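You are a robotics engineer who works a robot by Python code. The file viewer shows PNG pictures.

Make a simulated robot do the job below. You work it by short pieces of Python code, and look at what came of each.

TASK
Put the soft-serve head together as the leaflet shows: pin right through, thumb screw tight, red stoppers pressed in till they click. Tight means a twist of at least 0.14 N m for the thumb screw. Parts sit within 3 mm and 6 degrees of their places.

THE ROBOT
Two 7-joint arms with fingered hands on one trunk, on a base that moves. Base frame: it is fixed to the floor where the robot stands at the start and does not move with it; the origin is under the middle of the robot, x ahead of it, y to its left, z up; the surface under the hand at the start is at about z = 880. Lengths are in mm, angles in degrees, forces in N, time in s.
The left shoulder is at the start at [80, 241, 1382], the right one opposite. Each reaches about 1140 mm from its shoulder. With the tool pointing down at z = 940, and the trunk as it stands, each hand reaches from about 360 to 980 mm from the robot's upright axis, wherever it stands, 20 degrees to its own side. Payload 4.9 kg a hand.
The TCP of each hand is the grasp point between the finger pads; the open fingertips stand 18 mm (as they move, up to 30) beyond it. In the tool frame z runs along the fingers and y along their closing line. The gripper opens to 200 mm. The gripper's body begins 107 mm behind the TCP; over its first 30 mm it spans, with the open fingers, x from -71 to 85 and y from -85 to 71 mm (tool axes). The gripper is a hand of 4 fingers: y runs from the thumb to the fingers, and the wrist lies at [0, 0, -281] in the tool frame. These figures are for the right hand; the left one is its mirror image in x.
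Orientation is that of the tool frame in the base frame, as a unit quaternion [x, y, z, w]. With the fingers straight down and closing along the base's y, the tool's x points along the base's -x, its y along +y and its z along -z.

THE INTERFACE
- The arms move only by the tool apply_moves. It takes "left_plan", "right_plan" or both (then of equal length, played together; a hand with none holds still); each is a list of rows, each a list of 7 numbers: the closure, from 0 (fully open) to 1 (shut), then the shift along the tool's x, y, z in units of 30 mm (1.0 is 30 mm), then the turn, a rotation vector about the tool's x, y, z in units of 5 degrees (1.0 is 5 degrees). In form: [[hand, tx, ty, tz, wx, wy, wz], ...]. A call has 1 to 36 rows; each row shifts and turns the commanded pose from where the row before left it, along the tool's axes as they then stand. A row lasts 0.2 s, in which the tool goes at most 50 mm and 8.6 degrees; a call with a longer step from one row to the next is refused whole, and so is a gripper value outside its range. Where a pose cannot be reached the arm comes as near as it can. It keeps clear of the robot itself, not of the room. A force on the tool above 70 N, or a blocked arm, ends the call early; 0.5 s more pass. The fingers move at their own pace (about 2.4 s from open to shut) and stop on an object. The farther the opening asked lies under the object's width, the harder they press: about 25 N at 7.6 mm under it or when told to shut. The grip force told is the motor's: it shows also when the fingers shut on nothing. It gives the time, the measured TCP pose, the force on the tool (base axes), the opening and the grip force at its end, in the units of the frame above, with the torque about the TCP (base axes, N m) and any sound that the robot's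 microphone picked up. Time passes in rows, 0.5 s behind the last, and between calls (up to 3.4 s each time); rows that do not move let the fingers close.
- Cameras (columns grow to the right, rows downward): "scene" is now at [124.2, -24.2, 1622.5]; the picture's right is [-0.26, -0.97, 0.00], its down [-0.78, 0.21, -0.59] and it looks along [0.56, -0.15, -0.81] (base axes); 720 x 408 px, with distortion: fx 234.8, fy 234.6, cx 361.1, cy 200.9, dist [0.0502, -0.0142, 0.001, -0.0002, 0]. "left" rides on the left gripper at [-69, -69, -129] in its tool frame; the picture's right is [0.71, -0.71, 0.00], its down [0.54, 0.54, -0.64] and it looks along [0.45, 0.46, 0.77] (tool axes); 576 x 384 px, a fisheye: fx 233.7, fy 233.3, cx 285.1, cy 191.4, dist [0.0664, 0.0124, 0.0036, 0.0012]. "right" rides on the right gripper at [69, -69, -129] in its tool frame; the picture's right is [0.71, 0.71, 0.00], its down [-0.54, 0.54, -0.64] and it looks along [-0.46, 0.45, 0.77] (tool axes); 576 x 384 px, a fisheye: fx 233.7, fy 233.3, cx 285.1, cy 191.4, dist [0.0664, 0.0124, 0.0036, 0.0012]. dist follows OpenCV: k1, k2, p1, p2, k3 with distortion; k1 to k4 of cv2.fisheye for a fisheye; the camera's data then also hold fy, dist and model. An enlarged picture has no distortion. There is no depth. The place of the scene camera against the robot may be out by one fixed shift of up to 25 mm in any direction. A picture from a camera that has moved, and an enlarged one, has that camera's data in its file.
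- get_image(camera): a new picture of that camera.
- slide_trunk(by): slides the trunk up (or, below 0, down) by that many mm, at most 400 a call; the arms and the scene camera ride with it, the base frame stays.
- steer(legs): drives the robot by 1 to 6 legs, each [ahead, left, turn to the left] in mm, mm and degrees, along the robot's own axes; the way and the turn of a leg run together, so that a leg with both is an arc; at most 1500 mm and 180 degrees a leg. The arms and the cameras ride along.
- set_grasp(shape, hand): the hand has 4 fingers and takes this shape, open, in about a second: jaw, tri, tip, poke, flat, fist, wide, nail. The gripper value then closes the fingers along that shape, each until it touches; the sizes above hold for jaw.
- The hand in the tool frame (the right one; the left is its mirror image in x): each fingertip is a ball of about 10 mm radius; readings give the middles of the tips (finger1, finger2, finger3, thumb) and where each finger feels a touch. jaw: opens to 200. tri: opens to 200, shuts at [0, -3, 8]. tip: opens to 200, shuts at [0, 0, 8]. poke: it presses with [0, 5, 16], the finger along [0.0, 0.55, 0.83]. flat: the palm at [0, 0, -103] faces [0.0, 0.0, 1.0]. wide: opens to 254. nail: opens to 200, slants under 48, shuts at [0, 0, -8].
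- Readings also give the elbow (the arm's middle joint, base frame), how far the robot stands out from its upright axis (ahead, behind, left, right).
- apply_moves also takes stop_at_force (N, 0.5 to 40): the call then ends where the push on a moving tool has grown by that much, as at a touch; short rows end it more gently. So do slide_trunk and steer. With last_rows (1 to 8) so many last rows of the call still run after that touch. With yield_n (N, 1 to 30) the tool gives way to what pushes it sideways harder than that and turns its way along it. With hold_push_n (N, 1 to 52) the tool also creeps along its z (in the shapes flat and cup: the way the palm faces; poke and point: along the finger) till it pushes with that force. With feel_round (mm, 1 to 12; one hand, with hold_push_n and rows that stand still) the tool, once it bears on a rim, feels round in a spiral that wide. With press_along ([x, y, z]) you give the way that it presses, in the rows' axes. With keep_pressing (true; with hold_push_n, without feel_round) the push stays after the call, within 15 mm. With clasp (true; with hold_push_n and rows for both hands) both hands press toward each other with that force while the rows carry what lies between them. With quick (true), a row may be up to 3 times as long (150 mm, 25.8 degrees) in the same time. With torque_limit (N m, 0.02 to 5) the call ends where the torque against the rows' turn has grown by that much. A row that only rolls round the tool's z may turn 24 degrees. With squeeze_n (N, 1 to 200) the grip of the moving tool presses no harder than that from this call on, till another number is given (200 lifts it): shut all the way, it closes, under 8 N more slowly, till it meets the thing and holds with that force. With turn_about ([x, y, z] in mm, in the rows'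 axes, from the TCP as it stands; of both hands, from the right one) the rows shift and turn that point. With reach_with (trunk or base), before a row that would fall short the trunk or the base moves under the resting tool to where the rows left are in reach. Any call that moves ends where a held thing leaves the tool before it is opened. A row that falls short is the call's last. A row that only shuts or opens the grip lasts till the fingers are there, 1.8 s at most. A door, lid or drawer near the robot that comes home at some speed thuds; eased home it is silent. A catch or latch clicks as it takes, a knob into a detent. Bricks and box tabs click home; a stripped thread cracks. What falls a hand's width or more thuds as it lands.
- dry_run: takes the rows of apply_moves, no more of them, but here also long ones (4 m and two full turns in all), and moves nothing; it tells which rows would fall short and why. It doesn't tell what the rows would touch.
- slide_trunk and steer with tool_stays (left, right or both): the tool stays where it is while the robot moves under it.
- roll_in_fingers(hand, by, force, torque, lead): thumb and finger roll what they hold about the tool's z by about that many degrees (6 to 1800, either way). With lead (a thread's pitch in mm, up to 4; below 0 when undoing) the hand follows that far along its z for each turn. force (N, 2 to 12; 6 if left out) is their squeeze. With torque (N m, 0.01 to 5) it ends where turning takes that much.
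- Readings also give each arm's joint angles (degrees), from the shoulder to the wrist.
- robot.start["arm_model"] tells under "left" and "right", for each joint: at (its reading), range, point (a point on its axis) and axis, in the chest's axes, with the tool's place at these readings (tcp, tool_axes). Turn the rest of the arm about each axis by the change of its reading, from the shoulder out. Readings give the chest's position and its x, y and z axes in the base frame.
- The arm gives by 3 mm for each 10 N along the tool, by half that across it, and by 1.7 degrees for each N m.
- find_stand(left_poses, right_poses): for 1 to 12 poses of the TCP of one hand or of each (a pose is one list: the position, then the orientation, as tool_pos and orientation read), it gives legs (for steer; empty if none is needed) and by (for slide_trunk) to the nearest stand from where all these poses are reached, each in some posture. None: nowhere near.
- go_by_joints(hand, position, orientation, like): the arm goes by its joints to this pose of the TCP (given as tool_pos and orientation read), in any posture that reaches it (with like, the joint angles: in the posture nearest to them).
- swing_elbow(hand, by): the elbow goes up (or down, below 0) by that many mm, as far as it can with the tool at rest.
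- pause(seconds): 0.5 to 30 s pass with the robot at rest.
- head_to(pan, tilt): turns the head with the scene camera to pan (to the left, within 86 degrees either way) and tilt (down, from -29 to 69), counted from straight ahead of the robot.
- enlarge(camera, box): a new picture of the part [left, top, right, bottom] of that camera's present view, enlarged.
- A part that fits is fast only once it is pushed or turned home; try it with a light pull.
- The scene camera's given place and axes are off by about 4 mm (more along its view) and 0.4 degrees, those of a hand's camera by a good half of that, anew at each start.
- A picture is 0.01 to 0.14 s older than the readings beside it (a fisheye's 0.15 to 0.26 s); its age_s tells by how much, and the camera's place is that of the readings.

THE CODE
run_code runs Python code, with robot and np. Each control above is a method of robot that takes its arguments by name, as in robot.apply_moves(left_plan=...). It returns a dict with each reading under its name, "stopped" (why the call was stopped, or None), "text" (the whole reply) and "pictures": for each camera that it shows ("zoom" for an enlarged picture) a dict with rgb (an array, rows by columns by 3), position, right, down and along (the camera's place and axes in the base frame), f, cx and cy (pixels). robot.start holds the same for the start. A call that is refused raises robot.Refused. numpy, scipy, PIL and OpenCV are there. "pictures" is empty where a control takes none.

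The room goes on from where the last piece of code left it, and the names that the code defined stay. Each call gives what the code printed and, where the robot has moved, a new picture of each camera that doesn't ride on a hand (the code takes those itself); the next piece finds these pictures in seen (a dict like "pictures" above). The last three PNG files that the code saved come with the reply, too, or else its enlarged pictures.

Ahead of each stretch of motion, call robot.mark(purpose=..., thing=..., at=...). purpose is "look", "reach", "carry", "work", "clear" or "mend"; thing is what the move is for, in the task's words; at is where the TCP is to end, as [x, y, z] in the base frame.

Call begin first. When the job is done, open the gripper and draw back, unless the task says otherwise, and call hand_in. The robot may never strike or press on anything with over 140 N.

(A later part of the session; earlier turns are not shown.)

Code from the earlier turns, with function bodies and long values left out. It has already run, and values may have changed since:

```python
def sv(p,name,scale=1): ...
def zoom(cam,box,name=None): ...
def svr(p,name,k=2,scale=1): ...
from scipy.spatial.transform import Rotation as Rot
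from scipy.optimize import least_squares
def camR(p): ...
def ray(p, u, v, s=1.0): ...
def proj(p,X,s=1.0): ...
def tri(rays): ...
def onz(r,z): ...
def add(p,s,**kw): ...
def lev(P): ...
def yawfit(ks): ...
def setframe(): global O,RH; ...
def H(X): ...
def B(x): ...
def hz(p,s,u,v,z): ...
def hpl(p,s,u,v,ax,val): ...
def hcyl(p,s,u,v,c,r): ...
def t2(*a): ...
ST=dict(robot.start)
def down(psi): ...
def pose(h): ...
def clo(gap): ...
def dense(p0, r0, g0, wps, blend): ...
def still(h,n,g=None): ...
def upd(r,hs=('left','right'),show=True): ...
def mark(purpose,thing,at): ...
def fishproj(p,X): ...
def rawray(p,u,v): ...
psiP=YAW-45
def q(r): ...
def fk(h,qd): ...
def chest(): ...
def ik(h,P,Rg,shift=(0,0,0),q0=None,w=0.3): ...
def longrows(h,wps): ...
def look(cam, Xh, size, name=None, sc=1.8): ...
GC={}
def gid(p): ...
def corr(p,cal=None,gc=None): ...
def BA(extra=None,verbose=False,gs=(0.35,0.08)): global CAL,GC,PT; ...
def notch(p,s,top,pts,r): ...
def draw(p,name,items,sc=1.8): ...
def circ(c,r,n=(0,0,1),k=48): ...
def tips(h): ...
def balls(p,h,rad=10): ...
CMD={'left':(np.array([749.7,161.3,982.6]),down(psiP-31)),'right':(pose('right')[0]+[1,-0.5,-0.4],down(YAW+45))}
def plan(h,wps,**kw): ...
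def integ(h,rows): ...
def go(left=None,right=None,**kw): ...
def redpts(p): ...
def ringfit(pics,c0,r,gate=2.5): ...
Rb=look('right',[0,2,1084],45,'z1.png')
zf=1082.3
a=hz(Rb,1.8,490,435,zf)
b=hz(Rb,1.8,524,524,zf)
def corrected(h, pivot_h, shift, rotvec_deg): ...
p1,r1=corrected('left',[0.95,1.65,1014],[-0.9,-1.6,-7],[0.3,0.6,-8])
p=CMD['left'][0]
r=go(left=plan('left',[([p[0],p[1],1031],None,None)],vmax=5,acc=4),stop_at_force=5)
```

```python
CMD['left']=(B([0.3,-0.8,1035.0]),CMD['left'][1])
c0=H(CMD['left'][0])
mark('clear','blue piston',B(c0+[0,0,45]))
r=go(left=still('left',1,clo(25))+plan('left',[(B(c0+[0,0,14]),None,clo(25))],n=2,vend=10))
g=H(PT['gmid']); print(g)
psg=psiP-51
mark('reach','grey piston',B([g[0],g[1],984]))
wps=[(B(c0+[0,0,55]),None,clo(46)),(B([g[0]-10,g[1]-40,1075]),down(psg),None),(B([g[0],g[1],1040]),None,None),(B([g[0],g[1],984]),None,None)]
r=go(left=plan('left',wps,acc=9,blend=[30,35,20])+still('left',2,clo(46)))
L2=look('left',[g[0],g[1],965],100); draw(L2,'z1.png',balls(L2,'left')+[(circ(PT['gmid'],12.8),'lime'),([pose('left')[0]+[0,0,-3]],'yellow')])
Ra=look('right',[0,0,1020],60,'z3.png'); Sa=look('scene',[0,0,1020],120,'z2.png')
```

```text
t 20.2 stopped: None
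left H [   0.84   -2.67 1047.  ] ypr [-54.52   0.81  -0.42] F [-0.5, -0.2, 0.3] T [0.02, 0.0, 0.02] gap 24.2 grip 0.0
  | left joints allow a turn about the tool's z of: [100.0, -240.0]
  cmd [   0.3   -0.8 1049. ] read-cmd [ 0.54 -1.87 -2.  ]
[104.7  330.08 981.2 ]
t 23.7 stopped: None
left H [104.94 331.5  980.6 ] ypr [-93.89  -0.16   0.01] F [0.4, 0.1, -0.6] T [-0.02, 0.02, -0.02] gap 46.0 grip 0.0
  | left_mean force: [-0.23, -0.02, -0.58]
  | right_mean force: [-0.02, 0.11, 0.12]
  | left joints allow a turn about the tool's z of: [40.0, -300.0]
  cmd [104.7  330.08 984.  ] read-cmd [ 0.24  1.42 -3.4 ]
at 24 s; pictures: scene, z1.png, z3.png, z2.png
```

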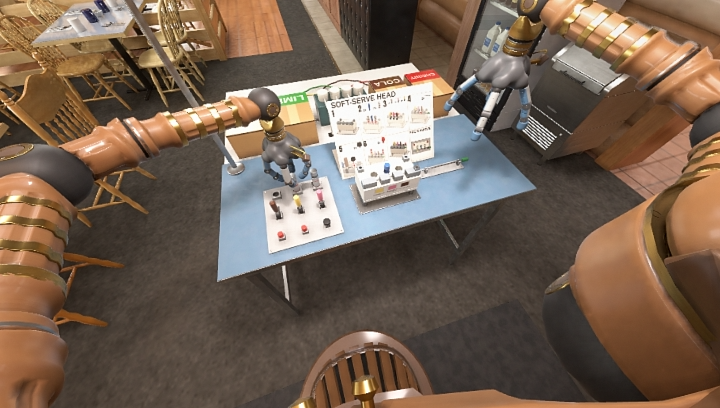

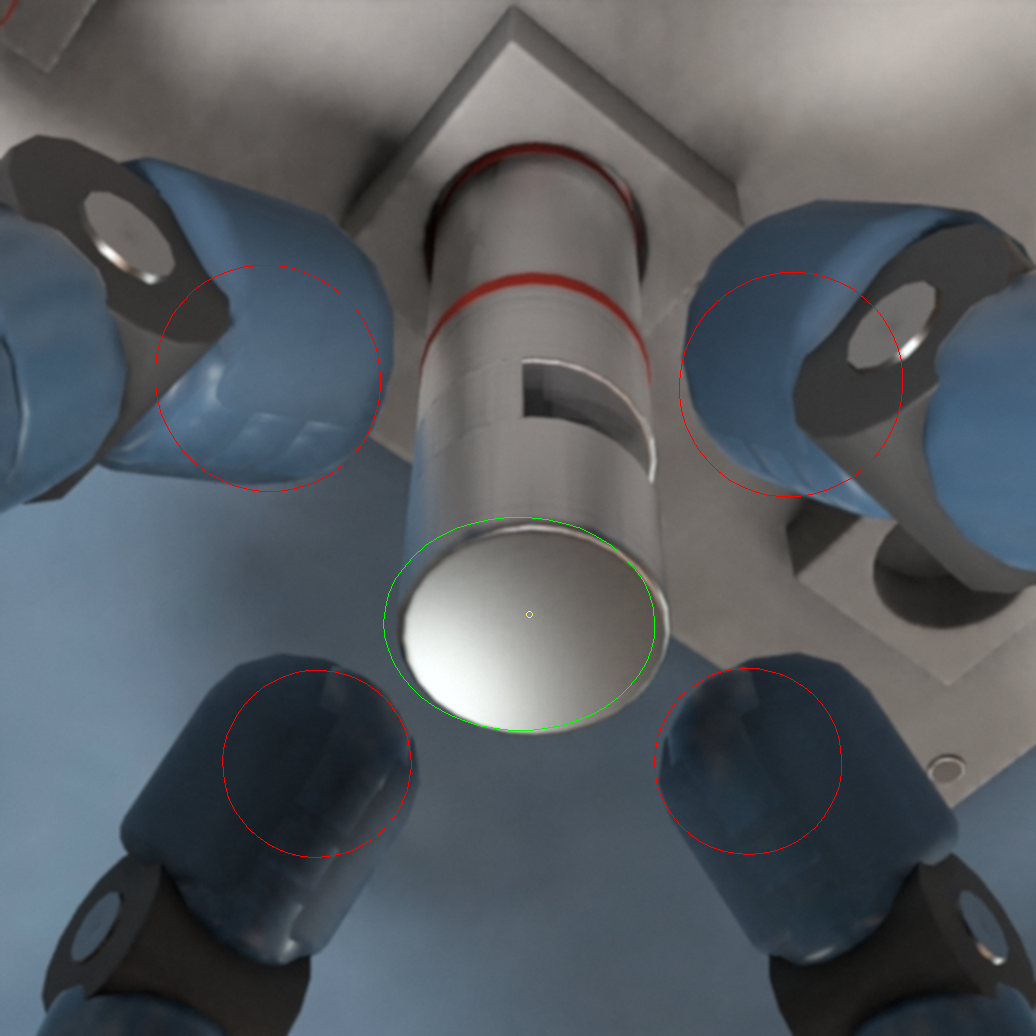

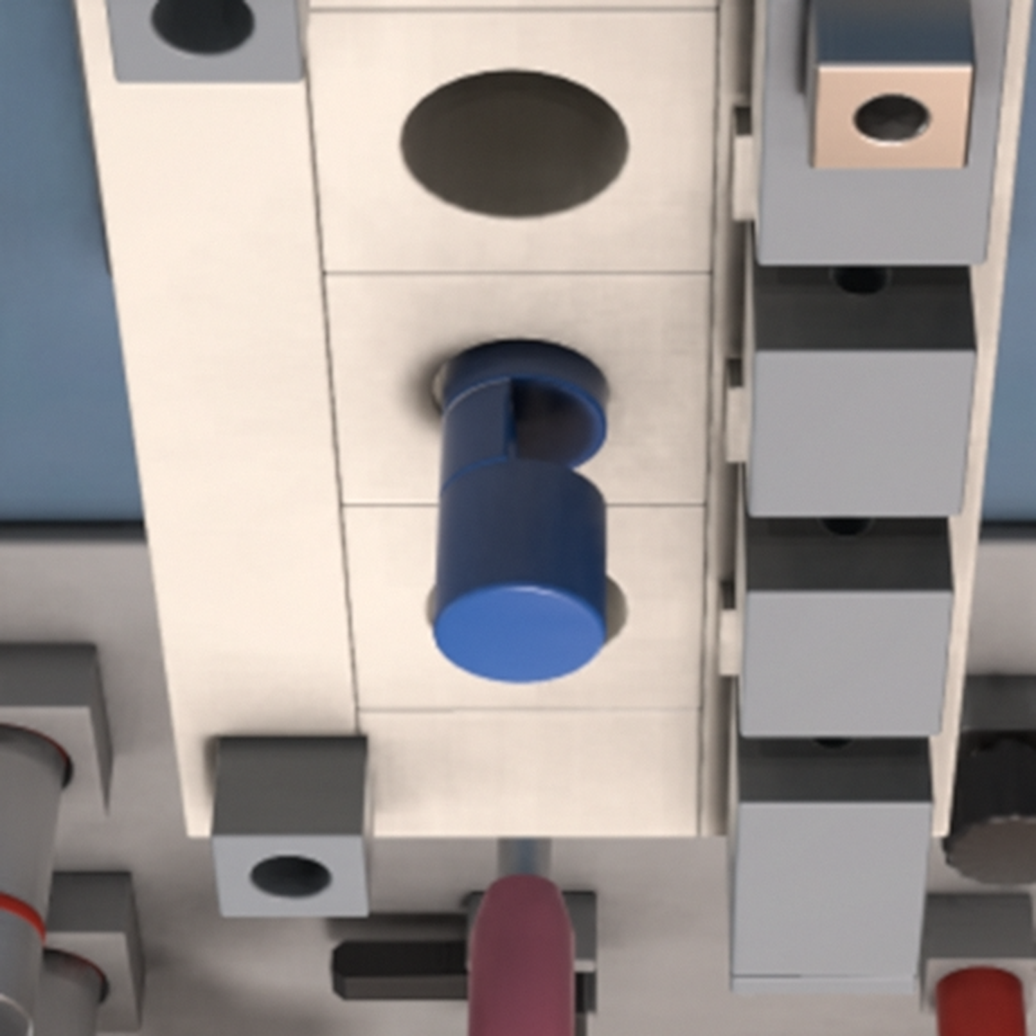

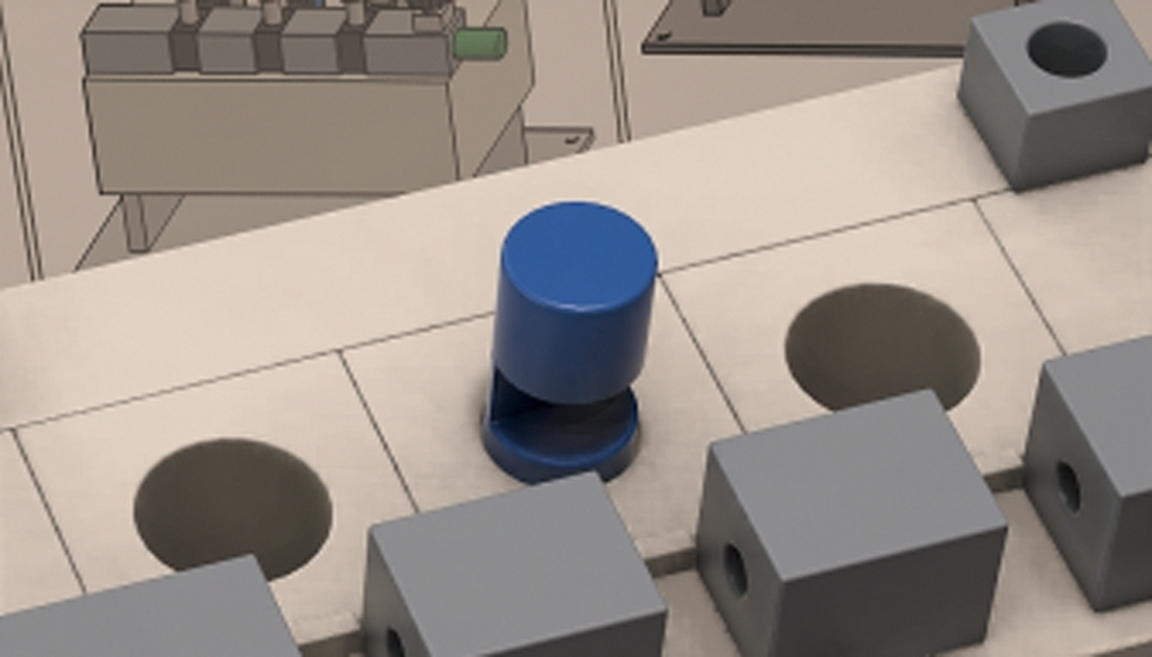

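```python
def sync(h,w=0.8):
    p,r=CMD[h]; CMD[h]=(p+w*(pose(h)[0]-p),r)
CMD['left']=(CMD['left'][0]+[0,0.3,-2.9],CMD['left'][1])
print(hz(L2,1.8,533,626,981.2),H(pose('left')[0]))
c0=H(CMD['left'][0]); c0=np.array([c0[0]-0.5,c0[1]-0.2,984])
r=go(left=plan('left',[(B(c0),None,clo(36))],n=1)+still('left',2,clo(16)))
print(ST['left_fingertips'])
L2=look('left',[g[0],g[1],965],100); draw(L2,'z1.png',balls(L2,'left')+[(circ(PT['gmid'],12.8),'lime'),([pose('left')[0]+[0,0,-3]],'yellow')])
```

```text
[103.61 330.84 981.2 ] [104.94 331.5  980.6 ]
t 25.1 stopped: None
left H [104.06 329.33 983.6 ] ypr [-93.89  -0.16   0.01] F [0.4, -0.1, -0.1] T [0.03, -0.01, 0.01] gap 25.1 grip 25.3
  | left_mean force: [0.14, -0.14, -0.15]
  | left_touch: [[-12.3, 0.1, 6.3], [-0.4, 13.1, 7.2], [12.6, 0.0, 6.8], [-0.3, -13.1, 5.4]]
  | right_mean force: [0.16, -0.05, 0.37]
  | left joints allow a turn about the tool's z of: [40.0, -300.0]
  cmd [104.21 330.18 984.  ] read-cmd [-0.16 -0.85 -0.4 ]
[[-19.0, -0.3, 6.0], [0.5, 19.5, 6.6], [18.8, -0.4, 6.4], [0.0, -18.8, 6.2]]
at 25 s; pictures: scene, z1.png
```

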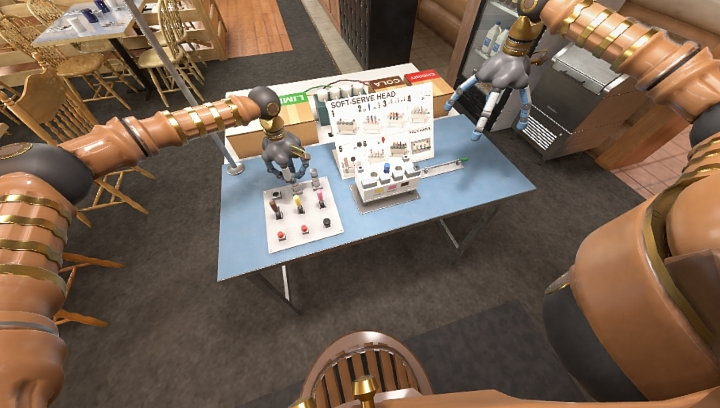

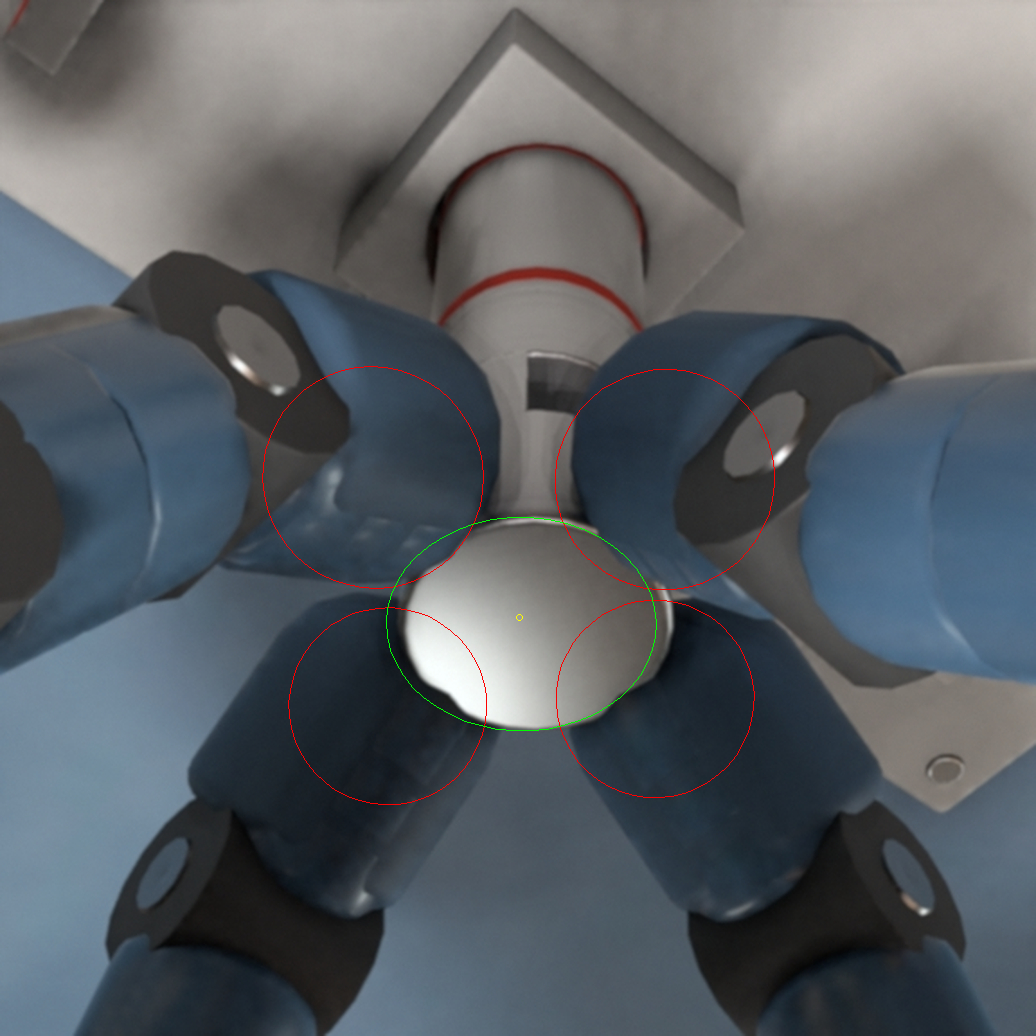

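```python
c0=H(CMD['left'][0]); bl=H(PT['boreL'])
wps=[(B(c0+[0,0,35]),None,None),(B(c0+[0,0,135]),None,None),(B([12,100,1146]),down(psiP),None),(B([0,bl[1]-.7,1138]),None,None),(B([0,bl[1]-.7,1108]),None,None)]
mark('carry','grey piston',B([0,bl[1],1108]))
r=go(left=plan('left',wps,acc=9,blend=[0,35,25,18])+still('left',2))
La=look('left',[0,48,1010],110,'z1.png')
Sa=look('scene',[0,48,1040],200,'z2.png')
Ra=look('right',[0,48,1050],140,'z3.png')
```

```text
t 28.8 stopped: None
left H [  -1.49   44.96 1108.9 ] ypr [-42.71   0.08   0.21] F [0.2, -0.6, -1.6] T [0.01, -0.05, -0.01] gap 25.2 grip 24.9
  | left_mean force: [0.05, -0.15, -1.44]
  | left_touch: [[-12.5, -0.8, 7.1], [0.2, 13.1, 7.6], [13.1, 0.0, 6.8], [-0.1, -12.8, 6.5]]
  | right_mean force: [-0.14, 0.27, 0.14]
  | left joints allow a turn about the tool's z of: [110.0, -230.0]
  cmd [  -0.     47.39 1108.  ] read-cmd [-1.49 -2.43  0.9 ]
at 29 s; pictures: scene, z1.png, z2.png, z3.png
```

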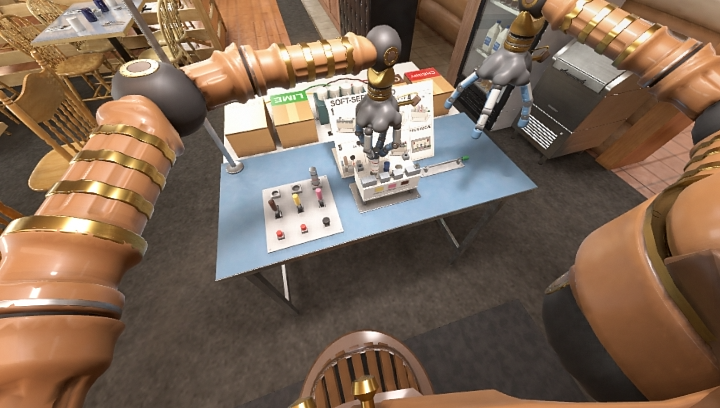

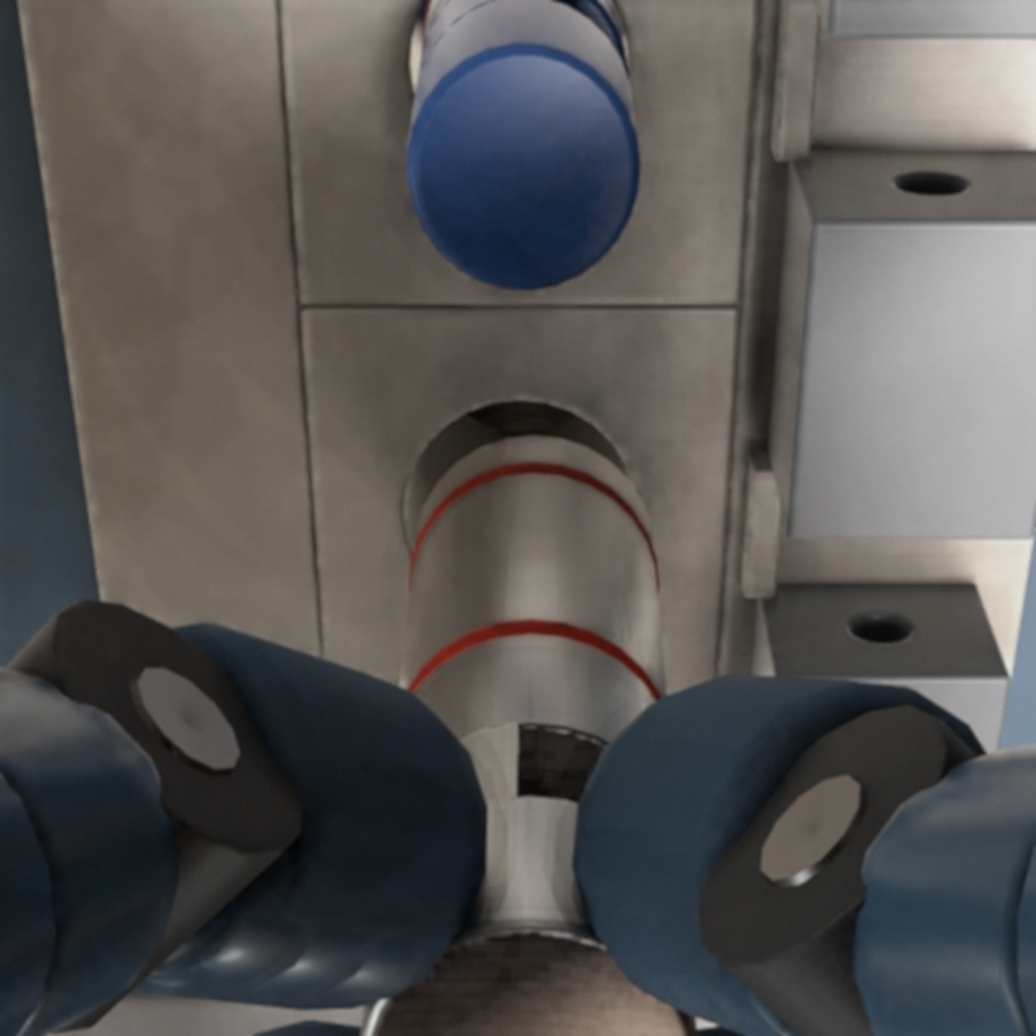

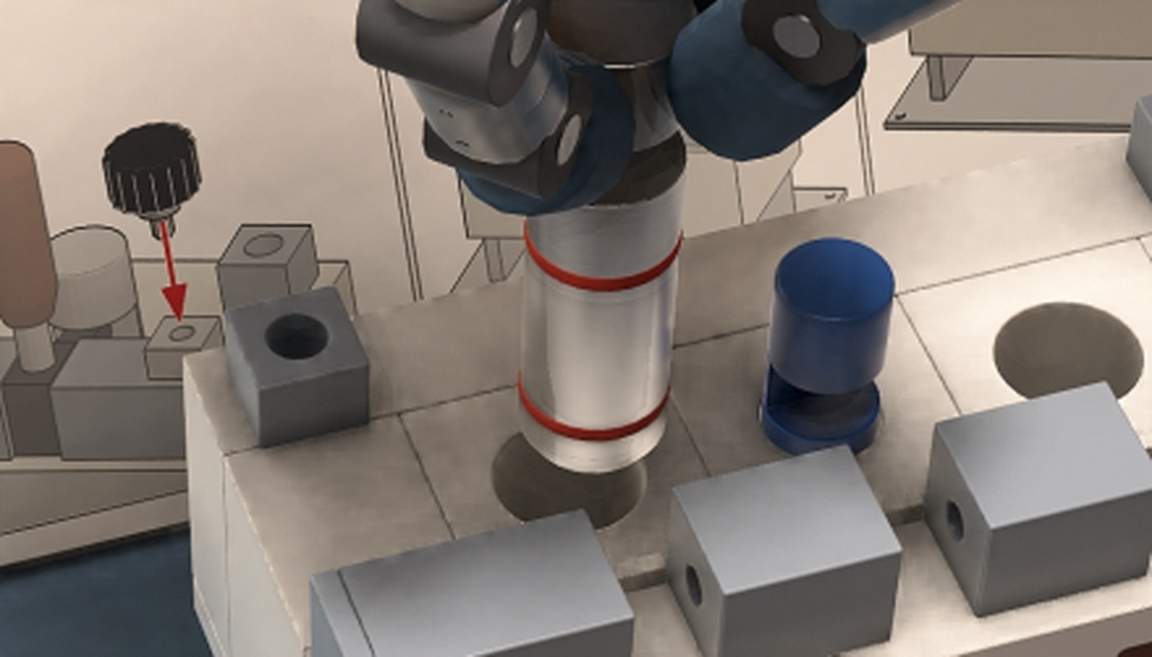

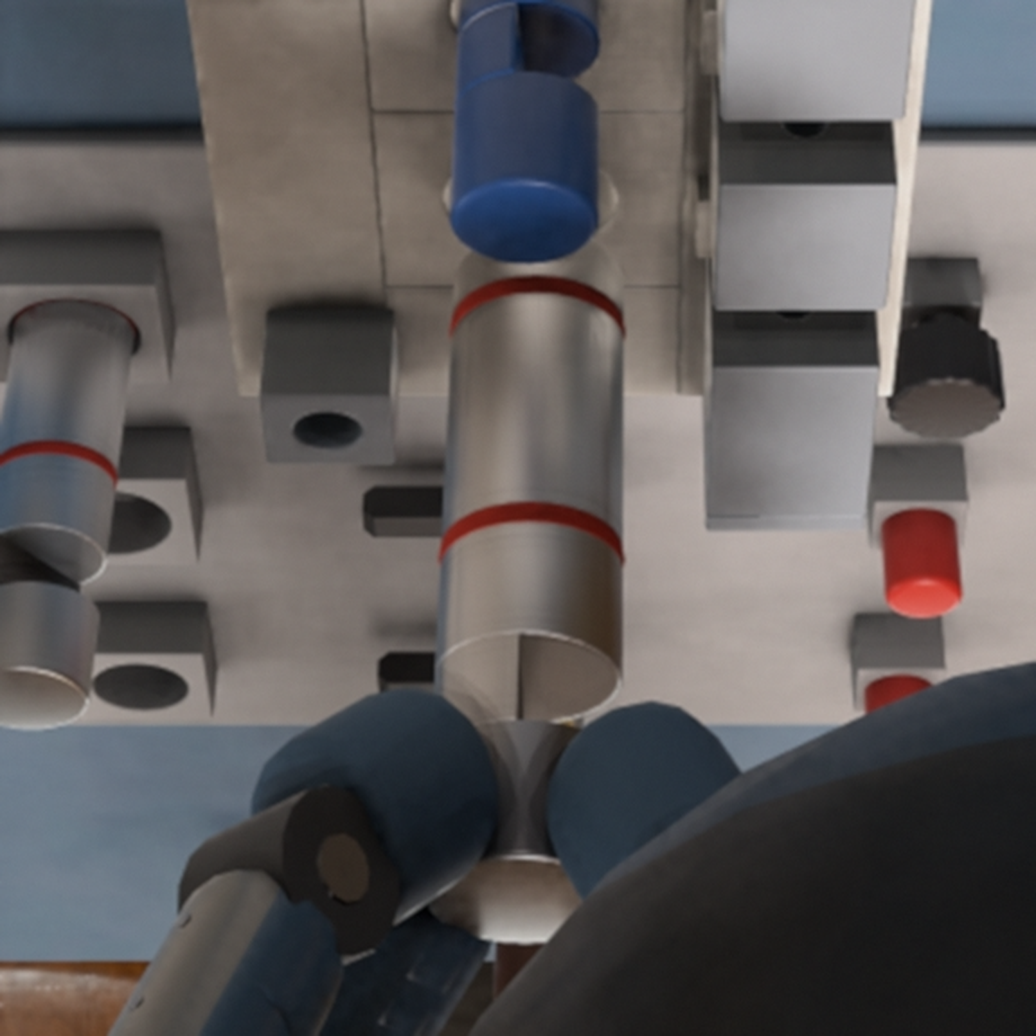

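```python
def reg(p,s,**kw):
    g=gid(p); X=np.array([PT[k] for k in kw]); uv=np.array(list(kw.values()),float)
    def res(x): return np.concatenate([x/np.array([1,1,1,.12,.12,.12]),((proj(corr(p,gc={g:x}),X,s)-uv)/1.5).ravel()])
    o=least_squares(res,np.zeros(6),loss='soft_l1'); GC[g]=o.x
    print('reg',p['cam'],o.x,np.linalg.norm(proj(corr(p),X,s)-uv,axis=1).round(1))
reg(La,1.8,ln2=(301,306),l2_br=(817,223),l2_bl=(792,536),l2_fl=(1033,538),l1_fr=(1007,676))
reg(Sa,1.6,boreL=(569,478),boreR=(1068,356),bL=(297,335),ln1=(399,414),ln3=(897,296),l2_bl=(674,487),l2_br=(848,446),l2_fr=(902,549),l2_fl=(722,594))
reg(Ra,1.8,ln2=(375,113),ln1=(387,286),bL=(327,429),l2_br=(718,184),l2_fr=(896,184),l2_bl=(716,309),l2_fl=(884,309),l1_br=(711,366),l1_fr=(879,366))
lo=ringfit([La,Sa,Ra],[-1,45,1023],13.1); hi=ringfit([La,Sa,Ra],[-1,45,1060],13.1); print(lo,hi,H(PT['boreL']),H(pose('left')[0]))
for p,n,s in((La,'z1.png',1.8),(Sa,'z2.png',1.6)):
    draw(p,n,[(circ(B(lo[0]),13.1),'lime'),(circ(B(hi[0]),13.1),'lime'),(circ(PT['boreL'],13.5),'yellow')],s)
```

```text
reg left [-0.34  0.25  0.19  0.01  0.   -0.09] [2.1 1.7 3.8 2.5 0.8]
reg scene [-0.23  0.36 -0.09 -0.02  0.    0.04] [1.9 1.4 0.8 0.5 0.5 2.1 1.7 2.2 1.8]
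reg right [-0.18  0.03  0.28 -0.01  0.    0.03] [4.1 1.4 0.8 1.2 0.8 0.5 0.3 2.5 3. ]
(array([  -1.5 ,   45.04, 1026.23]), [565, 598, 691], 0.47) (array([  -1.26,   44.87, 1062.11]), [925, 698, 982], 0.55) [   0.12   48.09 1001.03] [  -1.49   44.96 1108.9 ]
at 29 s; pictures: z1.png, z2.png
```

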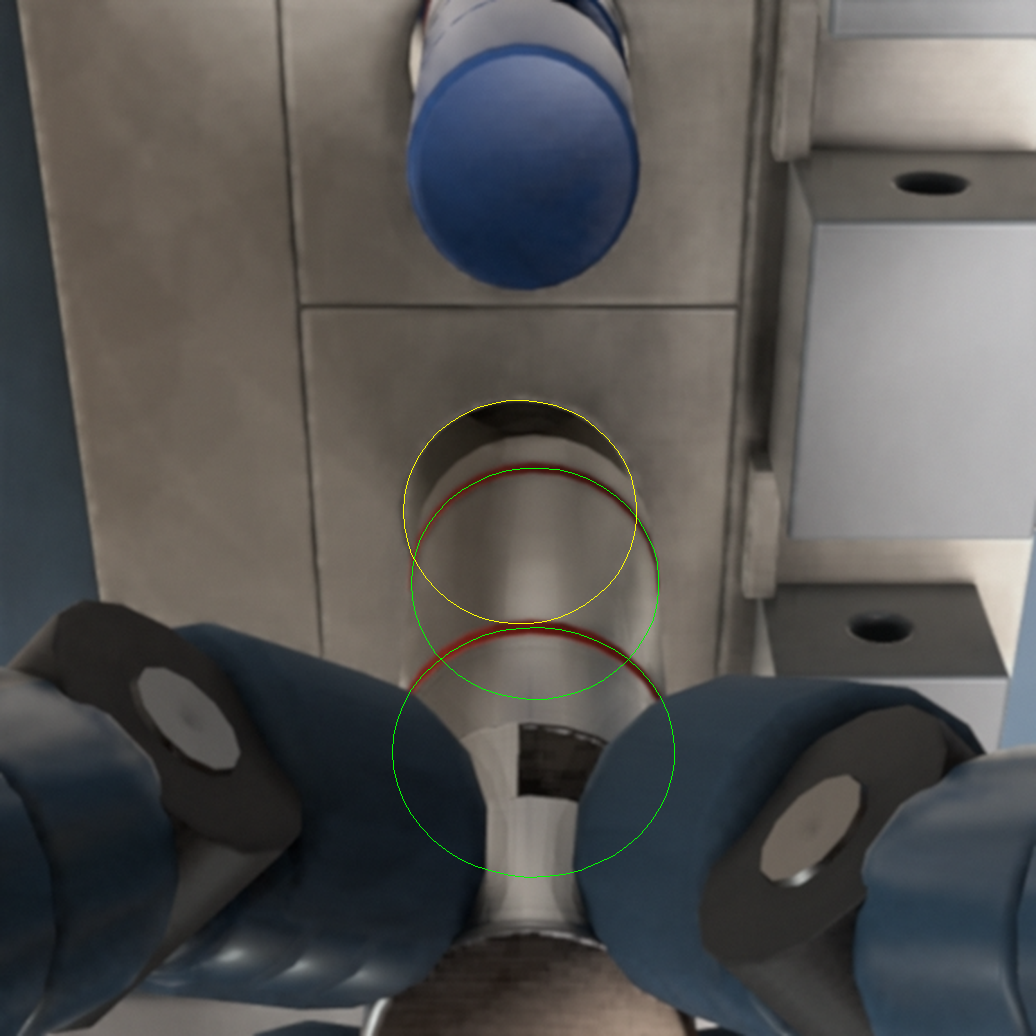

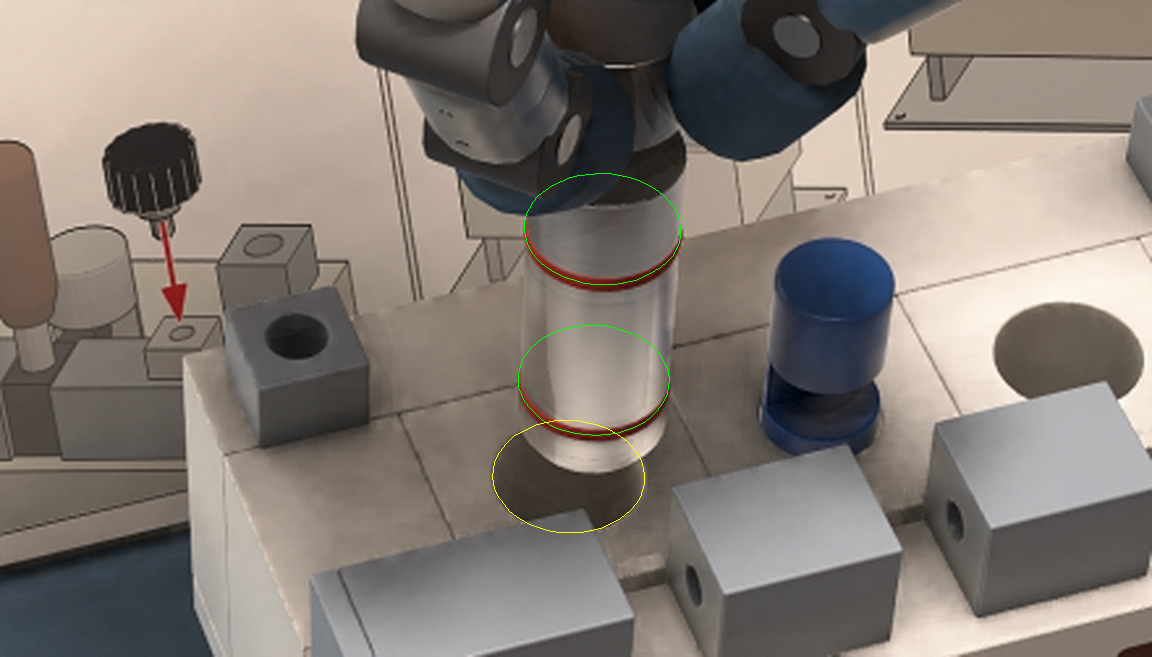

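```python
def shift(h,d,n=None,g=None,**kw):
    return plan(h,[(CMD[h][0]+RH@np.array(d,float),None,g)],n=n,**kw)
mark('carry','grey piston',B([0.1,48.1,1038]))
r=go(left=shift('left',[1.4,2.5,-8],n=3)+still('left',1))
print('piston at',H(pose('left')[0])[:2]+[-0.05,0.1])
```

```text
t 29.7 stopped: None
left H [   1.21   47.56 1101.5 ] ypr [-42.71   0.08   0.21] F [-0.1, -0.4, -1.3] T [0.05, 0.01, -0.04] gap 25.1 grip 24.9
  | left_touch: [[-11.6, -0.1, 6.1], [0.1, 12.8, 6.8], [13.5, 0.4, 7.3], [0.0, -12.9, 6.0]]
  | left joints allow a turn about the tool's z of: [110.0, -230.0]
  cmd [   1.4    49.89 1100.  ] read-cmd [-0.19 -2.33  1.5 ]
piston at [ 1.16 47.66]
at 30 s; pictures: scene
```

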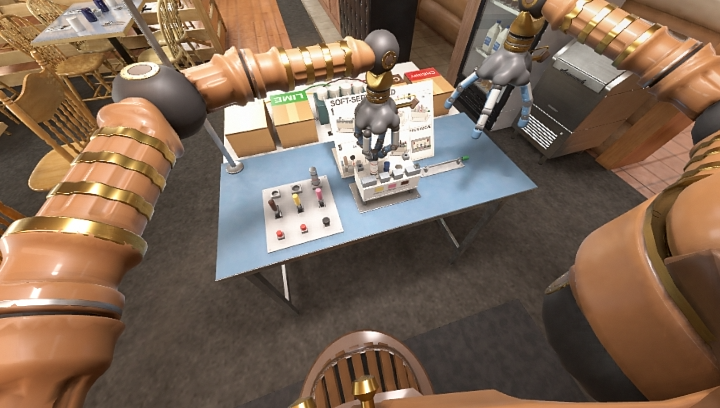

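```python
from scipy.ndimage import gaussian_filter, map_coordinates
for k in ['l1_bl','l1_br','l1_fr','l1_fl','l2_bl','l2_br','l2_fr','l2_fl','l3_bl','l3_br','l3_fr','l3_fl','l4_bl','l4_fl','l4_fr','h2','h3','h4','sb','sb_fr','sb_bl','bL','bR','bL_bl','bL_fr','boreL','boreR','ln1','ln2','ln3','ln4']: print(k,H(PT[k]),end='; ')
def seg(a,b,step=2.0):
    a=np.array(a,float);b=np.array(b,float);n=max(2,int(np.linalg.norm(b-a)/step)); t=np.linspace(.08,.92,n)[:,None]
    return B(a+(b-a)*t),np.tile(RH@((b-a)/np.linalg.norm(b-a)),(n,1))
def rect(u0,u1,v0,v1,z): 
    c=[[u0,v0,z],[u1,v0,z],[u1,v1,z],[u0,v1,z]]; return [seg(c[i],c[(i+1)%4]) for i in range(4)]
def cedge(c,r,n=(0,0,1)):
    X=circ(B(c),r,RH@np.array(n,float),k=40); return X[:-1],(np.roll(X[:-1],-1,0)-np.roll(X[:-1],1,0))
def headmodel():
    zl=np.mean([PT[k][2] for k in PT if k[0]=='l' and k[2]=='_']); E=[]
    for v0,v1 in[(56.1,104.9),(8.1,40.1),(-40.0,-8.0),(-104.8,-56.0)]: E+=rect(-53.45,-28.3,v0,v1,zl)
    for k in('bL','bR'):
        c=H(PT[k]); E+=rect(c[0]-10.1,c[0]+10.1,c[1]-10.2,c[1]+10.2,c[2]); E.append(cedge(c,5.5))
    c=H(PT['sb']); E+=rect(c[0]-8,c[0]+8,c[1]-8.1,c[1]+8.1,c[2]); E.append(cedge(c,3.9))
    for k,r in(('boreL',13.4),('boreM',10.95),('boreR',13.4)): E.append(cedge(H(PT[k]),r))
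    return np.vstack([e[0] for e in E]),np.vstack([e[1] for e in E])
def grads(p,sg=0.8):
    im=np.log(np.asarray(p['rgb']).astype(float)+25)
    return [np.stack([gaussian_filter(im[...,k],sg,order=o) for k in range(3)],-1) for o in((0,1),(1,0))]
def escore(q,G,X,T,off=(0,0),sat=0.06):
    uv=proj(q,X); t=proj(q,X+T*0.05)-uv; t/=np.linalg.norm(t,axis=1)[:,None]+1e-12; n=np.stack([-t[:,1],t[:,0]],1); uv=uv+off
    g=np.stack([map_coordinates(G[0][...,k],uv.T[::-1],order=1)*n[:,0]+map_coordinates(G[1][...,k],uv.T[::-1],order=1)*n[:,1] for k in range(3)],1)
    return np.sqrt(np.linalg.norm(g,axis=1)+1e-9).sum()
def autoreg(p,rng=2.6):
    X,T=headmodel(); GC.pop(gid(p),None); q=corr(p); uv=proj(q,X); h,w=p['rgb'].shape[:2]
    m=(uv[:,0]>8)&(uv[:,0]<w-8)&(uv[:,1]>8)&(uv[:,1]<h-8); X,T=X[m],T[m]; G=grads(p)
    depth=np.mean((X-q['position'])@q['along']); px=p['f']/depth
    best=(0,0)
    for step,k in((0.2,int(rng/0.2)),(0.05,4)):
        cand=[(best[0]+i*step,best[1]+j*step) for i in range(-k,k+1) for j in range(-k,k+1)]
        sc=[escore(q,G,X,T,np.array(c)*px) for c in cand]; best=cand[int(np.argmax(sc))]
    GC[gid(p)]=np.array([-best[0],-best[1],0,0,0,0.]); return np.round(best,2)
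def modeldots(p):
    X,_=headmodel(); return [([x,x+1e-1],'cyan') for x in X]
La=look('left',[0,48,1010],110); Sa=look('scene',[0,48,1040],200); Ra=look('right',[0,48,1050],140)
print('\n',[autoreg(p) for p in(La,Sa,Ra)])
lo=ringfit([La,Sa,Ra],[0.5,47.5,1018],13.1); hi=ringfit([La,Sa,Ra],[0.5,47.5,1054],13.1); print(lo,hi,H(PT['boreL']),H(pose('left')[0]))
for p,n,s in((La,'z1.png',1.8),(Sa,'z2.png',1.6)):
    draw(p,n,modeldots(p)+[(circ(B(lo[0]),13.1),'lime'),(circ(B(hi[0]),13.1),'lime')],s)
```

```text
l1_bl [ -28.23  104.39 1024.63]; l1_br [ -28.4    56.1  1024.85]; l1_fr [ -53.33   56.02 1024.59]; l1_fl [ -53.84  104.77 1024.83]; l2_bl [ -28.38   40.22 1024.91]; l2_br [ -28.13    8.24 1024.93]; l2_fr [ -53.54    8.25 1024.73]; l2_fl [ -53.65   40.27 1024.89]; l3_bl [ -28.3    -7.93 1025.03]; l3_br [ -28.25  -39.59 1025.  ]; l3_fr [ -53.58  -39.75 1025.1 ]; l3_fl [ -53.73   -7.93 1024.95]; l4_bl [ -28.55  -55.74 1025.24]; l4_fl [ -53.83  -55.93 1025.27]; l4_fr [ -53.32 -104.41 1025.28]; h2 [ -40.81   39.97 1013.63]; h3 [ -40.87   -7.91 1013.49]; h4 [ -40.8   -55.99 1013.03]; sb [ -40.94  -92.56 1035.68]; sb_fr [ -48.88 -100.63 1035.17]; sb_bl [ -33.03  -84.18 1035.17]; bL [  32.95   88.27 1017.  ]; bR [  32.96  -87.49 1017.36]; bL_bl [  43.02   98.79 1017.4 ]; bL_fr [  23.02   77.82 1016.36]; boreL [   0.12   48.09 1001.03]; boreR [   0.1   -47.84 1001.29]; ln1 [  23.46   72.17 1001.32]; ln2 [  23.65   24.07 1001.17]; ln3 [  23.52  -23.69 1001.43]; ln4 [  23.05  -71.45 1001.78]; 
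 [array([0.6, 0.4]), array([0.05, 0.05]), array([-0.1 ,  0.65])]
(array([   0.14,   47.39, 1019.26]), [515, 573, 324], 0.47) (array([   0.44,   47.14, 1055.09]), [853, 673, 941], 0.57) [   0.12   48.09 1001.03] [   1.21   47.56 1101.5 ]
at 30 s; pictures: z1.png, z2.png
```

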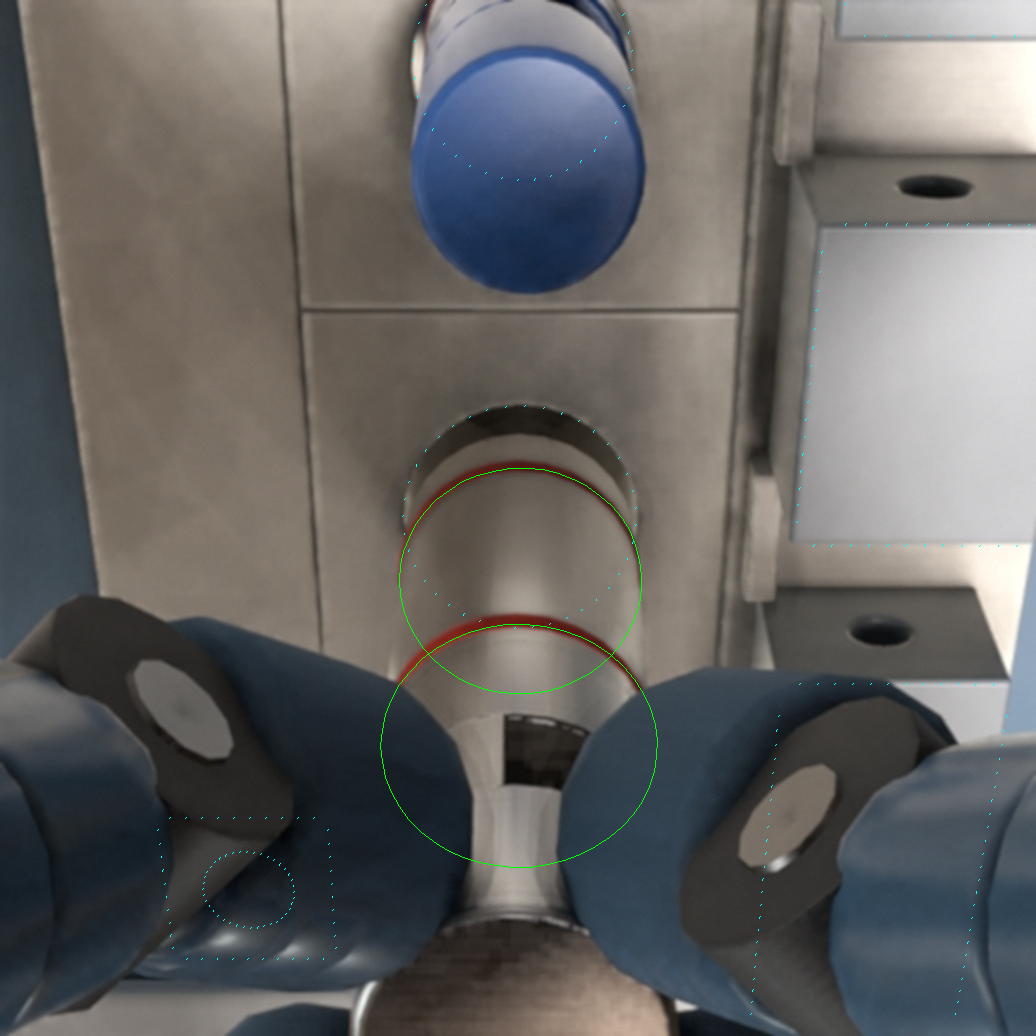

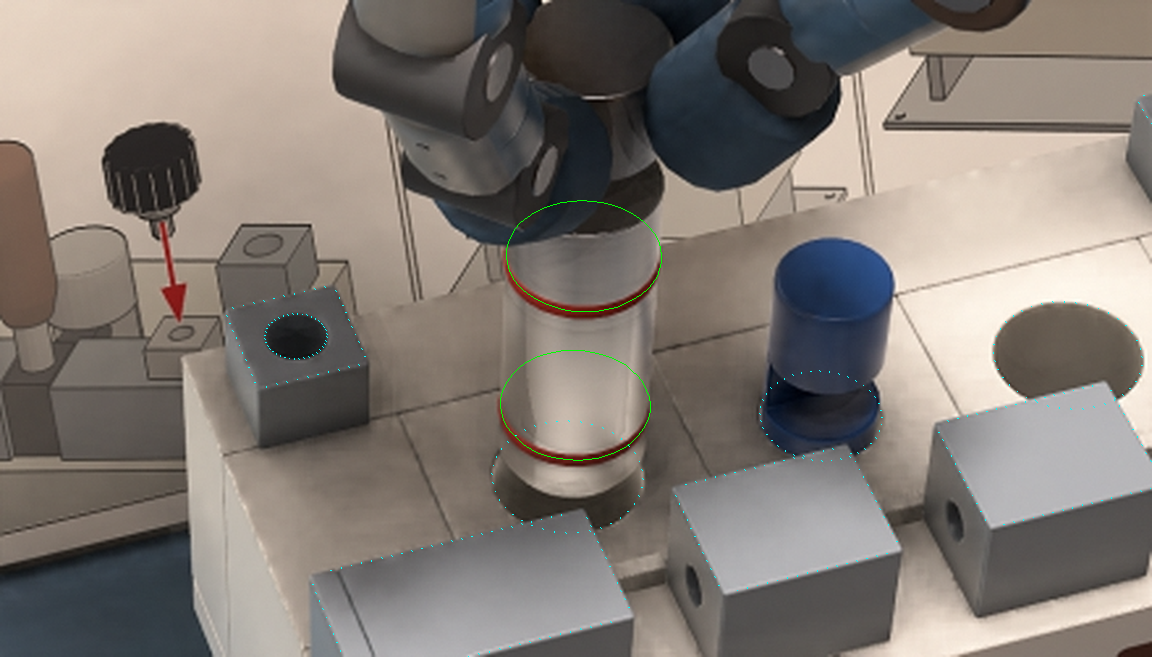

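```python
p=CMD['left'][0]+RH@np.array([0,0.6,0]); zc=p[2]
r=go(left=plan('left',[(p+[0,0,-3],None,None),(p+[0,0,-69],None,None)],vmax=5,acc=4,blend=1),stop_at_force=5)
Ra=look('right',[0,48,1025],100,'z3.png')
```

```text
t 33.4 stopped: stopped in row 15 (left hand): the force on the tool changed by as much as was asked; the commanded pose now lies on the row's line, as far along as the tool got
left H [  -0.21   49.41 1035.8 ] ypr [-42.71   0.04   0.11] F [-1.1, -1.3, -1.4] T [-0.05, 0.04, 0.01] gap 25.2 grip 24.6
  | left_touch: [[-12.2, -0.7, 7.3], [-0.3, 12.3, 6.6], [12.8, -0.9, 6.9], [-0.6, -13.7, 6.0]]
  | left joints allow a turn about the tool's z of: [110.0, -220.0]
  | stopped in row 15 (left hand): the force on the tool changed by as much as was asked; the commanded pose now lies on the row's line, as far along as the tool got
  resync; planned end [   1.4    50.49 1031.  ]
  cmd [  -0.21   49.41 1035.8 ] read-cmd [0. 0. 0.]
at 33 s; pictures: scene, z3.png
```

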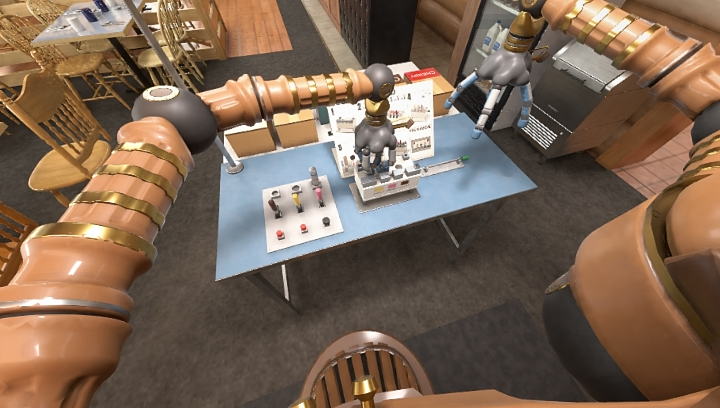

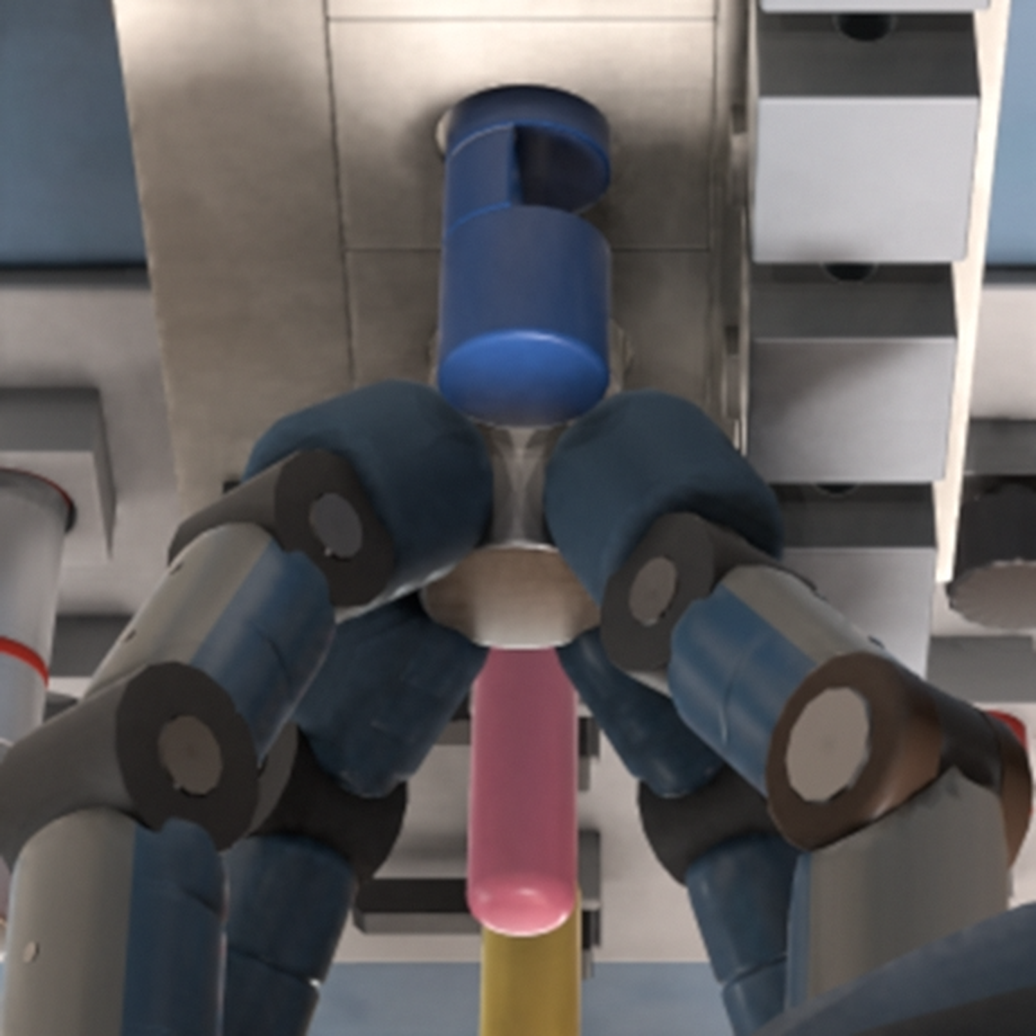

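```python
CMD['left']=(B([1.4,50.49,1034.5]),CMD['left'][1])
c0=H(CMD['left'][0])
mark('clear','grey piston',B(c0+[0,0,45]))
r=go(left=still('left',1,clo(30))+plan('left',[(B(c0+[0,0,14]),None,clo(30))],n=2,vend=10))
g=H(PT['gright']); psg=psiP+30
mark('reach','grey piston',B([g[0],g[1],983.5]))
wps=[(B(c0+[0,0,50]),None,clo(44)),(B([g[0]-10,g[1]-30,1070]),down(psg),None),(B([g[0],g[1],1035]),None,None),(B([g[0],g[1],983.5]),None,None)]
r=go(left=plan('left',wps,acc=9,blend=[30,35,20])+still('left',1,clo(44)))
L2=look('left',[g[0],g[1],965],100); draw(L2,'z1.png',balls(L2,'left')+[(circ(PT['gright'],12.8),'lime'),([pose('left')[0]+[0,0,-3]],'yellow')])
Ra=look('right',[0,30,1020],60,'z3.png'); Sa=look('scene',[0,20,1020],130,'z2.png')
```

```text
t 34.9 stopped: None
left H [   1.34   48.35 1050.9 ] ypr [-42.71  -0.07   0.15] F [-0.2, 0.3, 0.1] T [0.04, 0.01, 0.0] gap 31.5 grip 0.1
  | left joints allow a turn about the tool's z of: [110.0, -230.0]
  cmd [   1.4    50.49 1048.5 ] read-cmd [-0.06 -2.14  2.4 ]
t 37.6 stopped: None
left H [104.66 250.45 984.2 ] ypr [-12.74   0.23  -0.03] F [0.0, 0.0, -0.2] T [-0.02, 0.0, 0.02] gap 44.0 grip 0.0
  | left joints allow a turn about the tool's z of: [130.0, -210.0]
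  cmd [104.86 250.12 983.5 ] read-cmd [-0.2   0.33  0.7 ]
at 38 s; pictures: scene, z1.png, z3.png, z2.png
```

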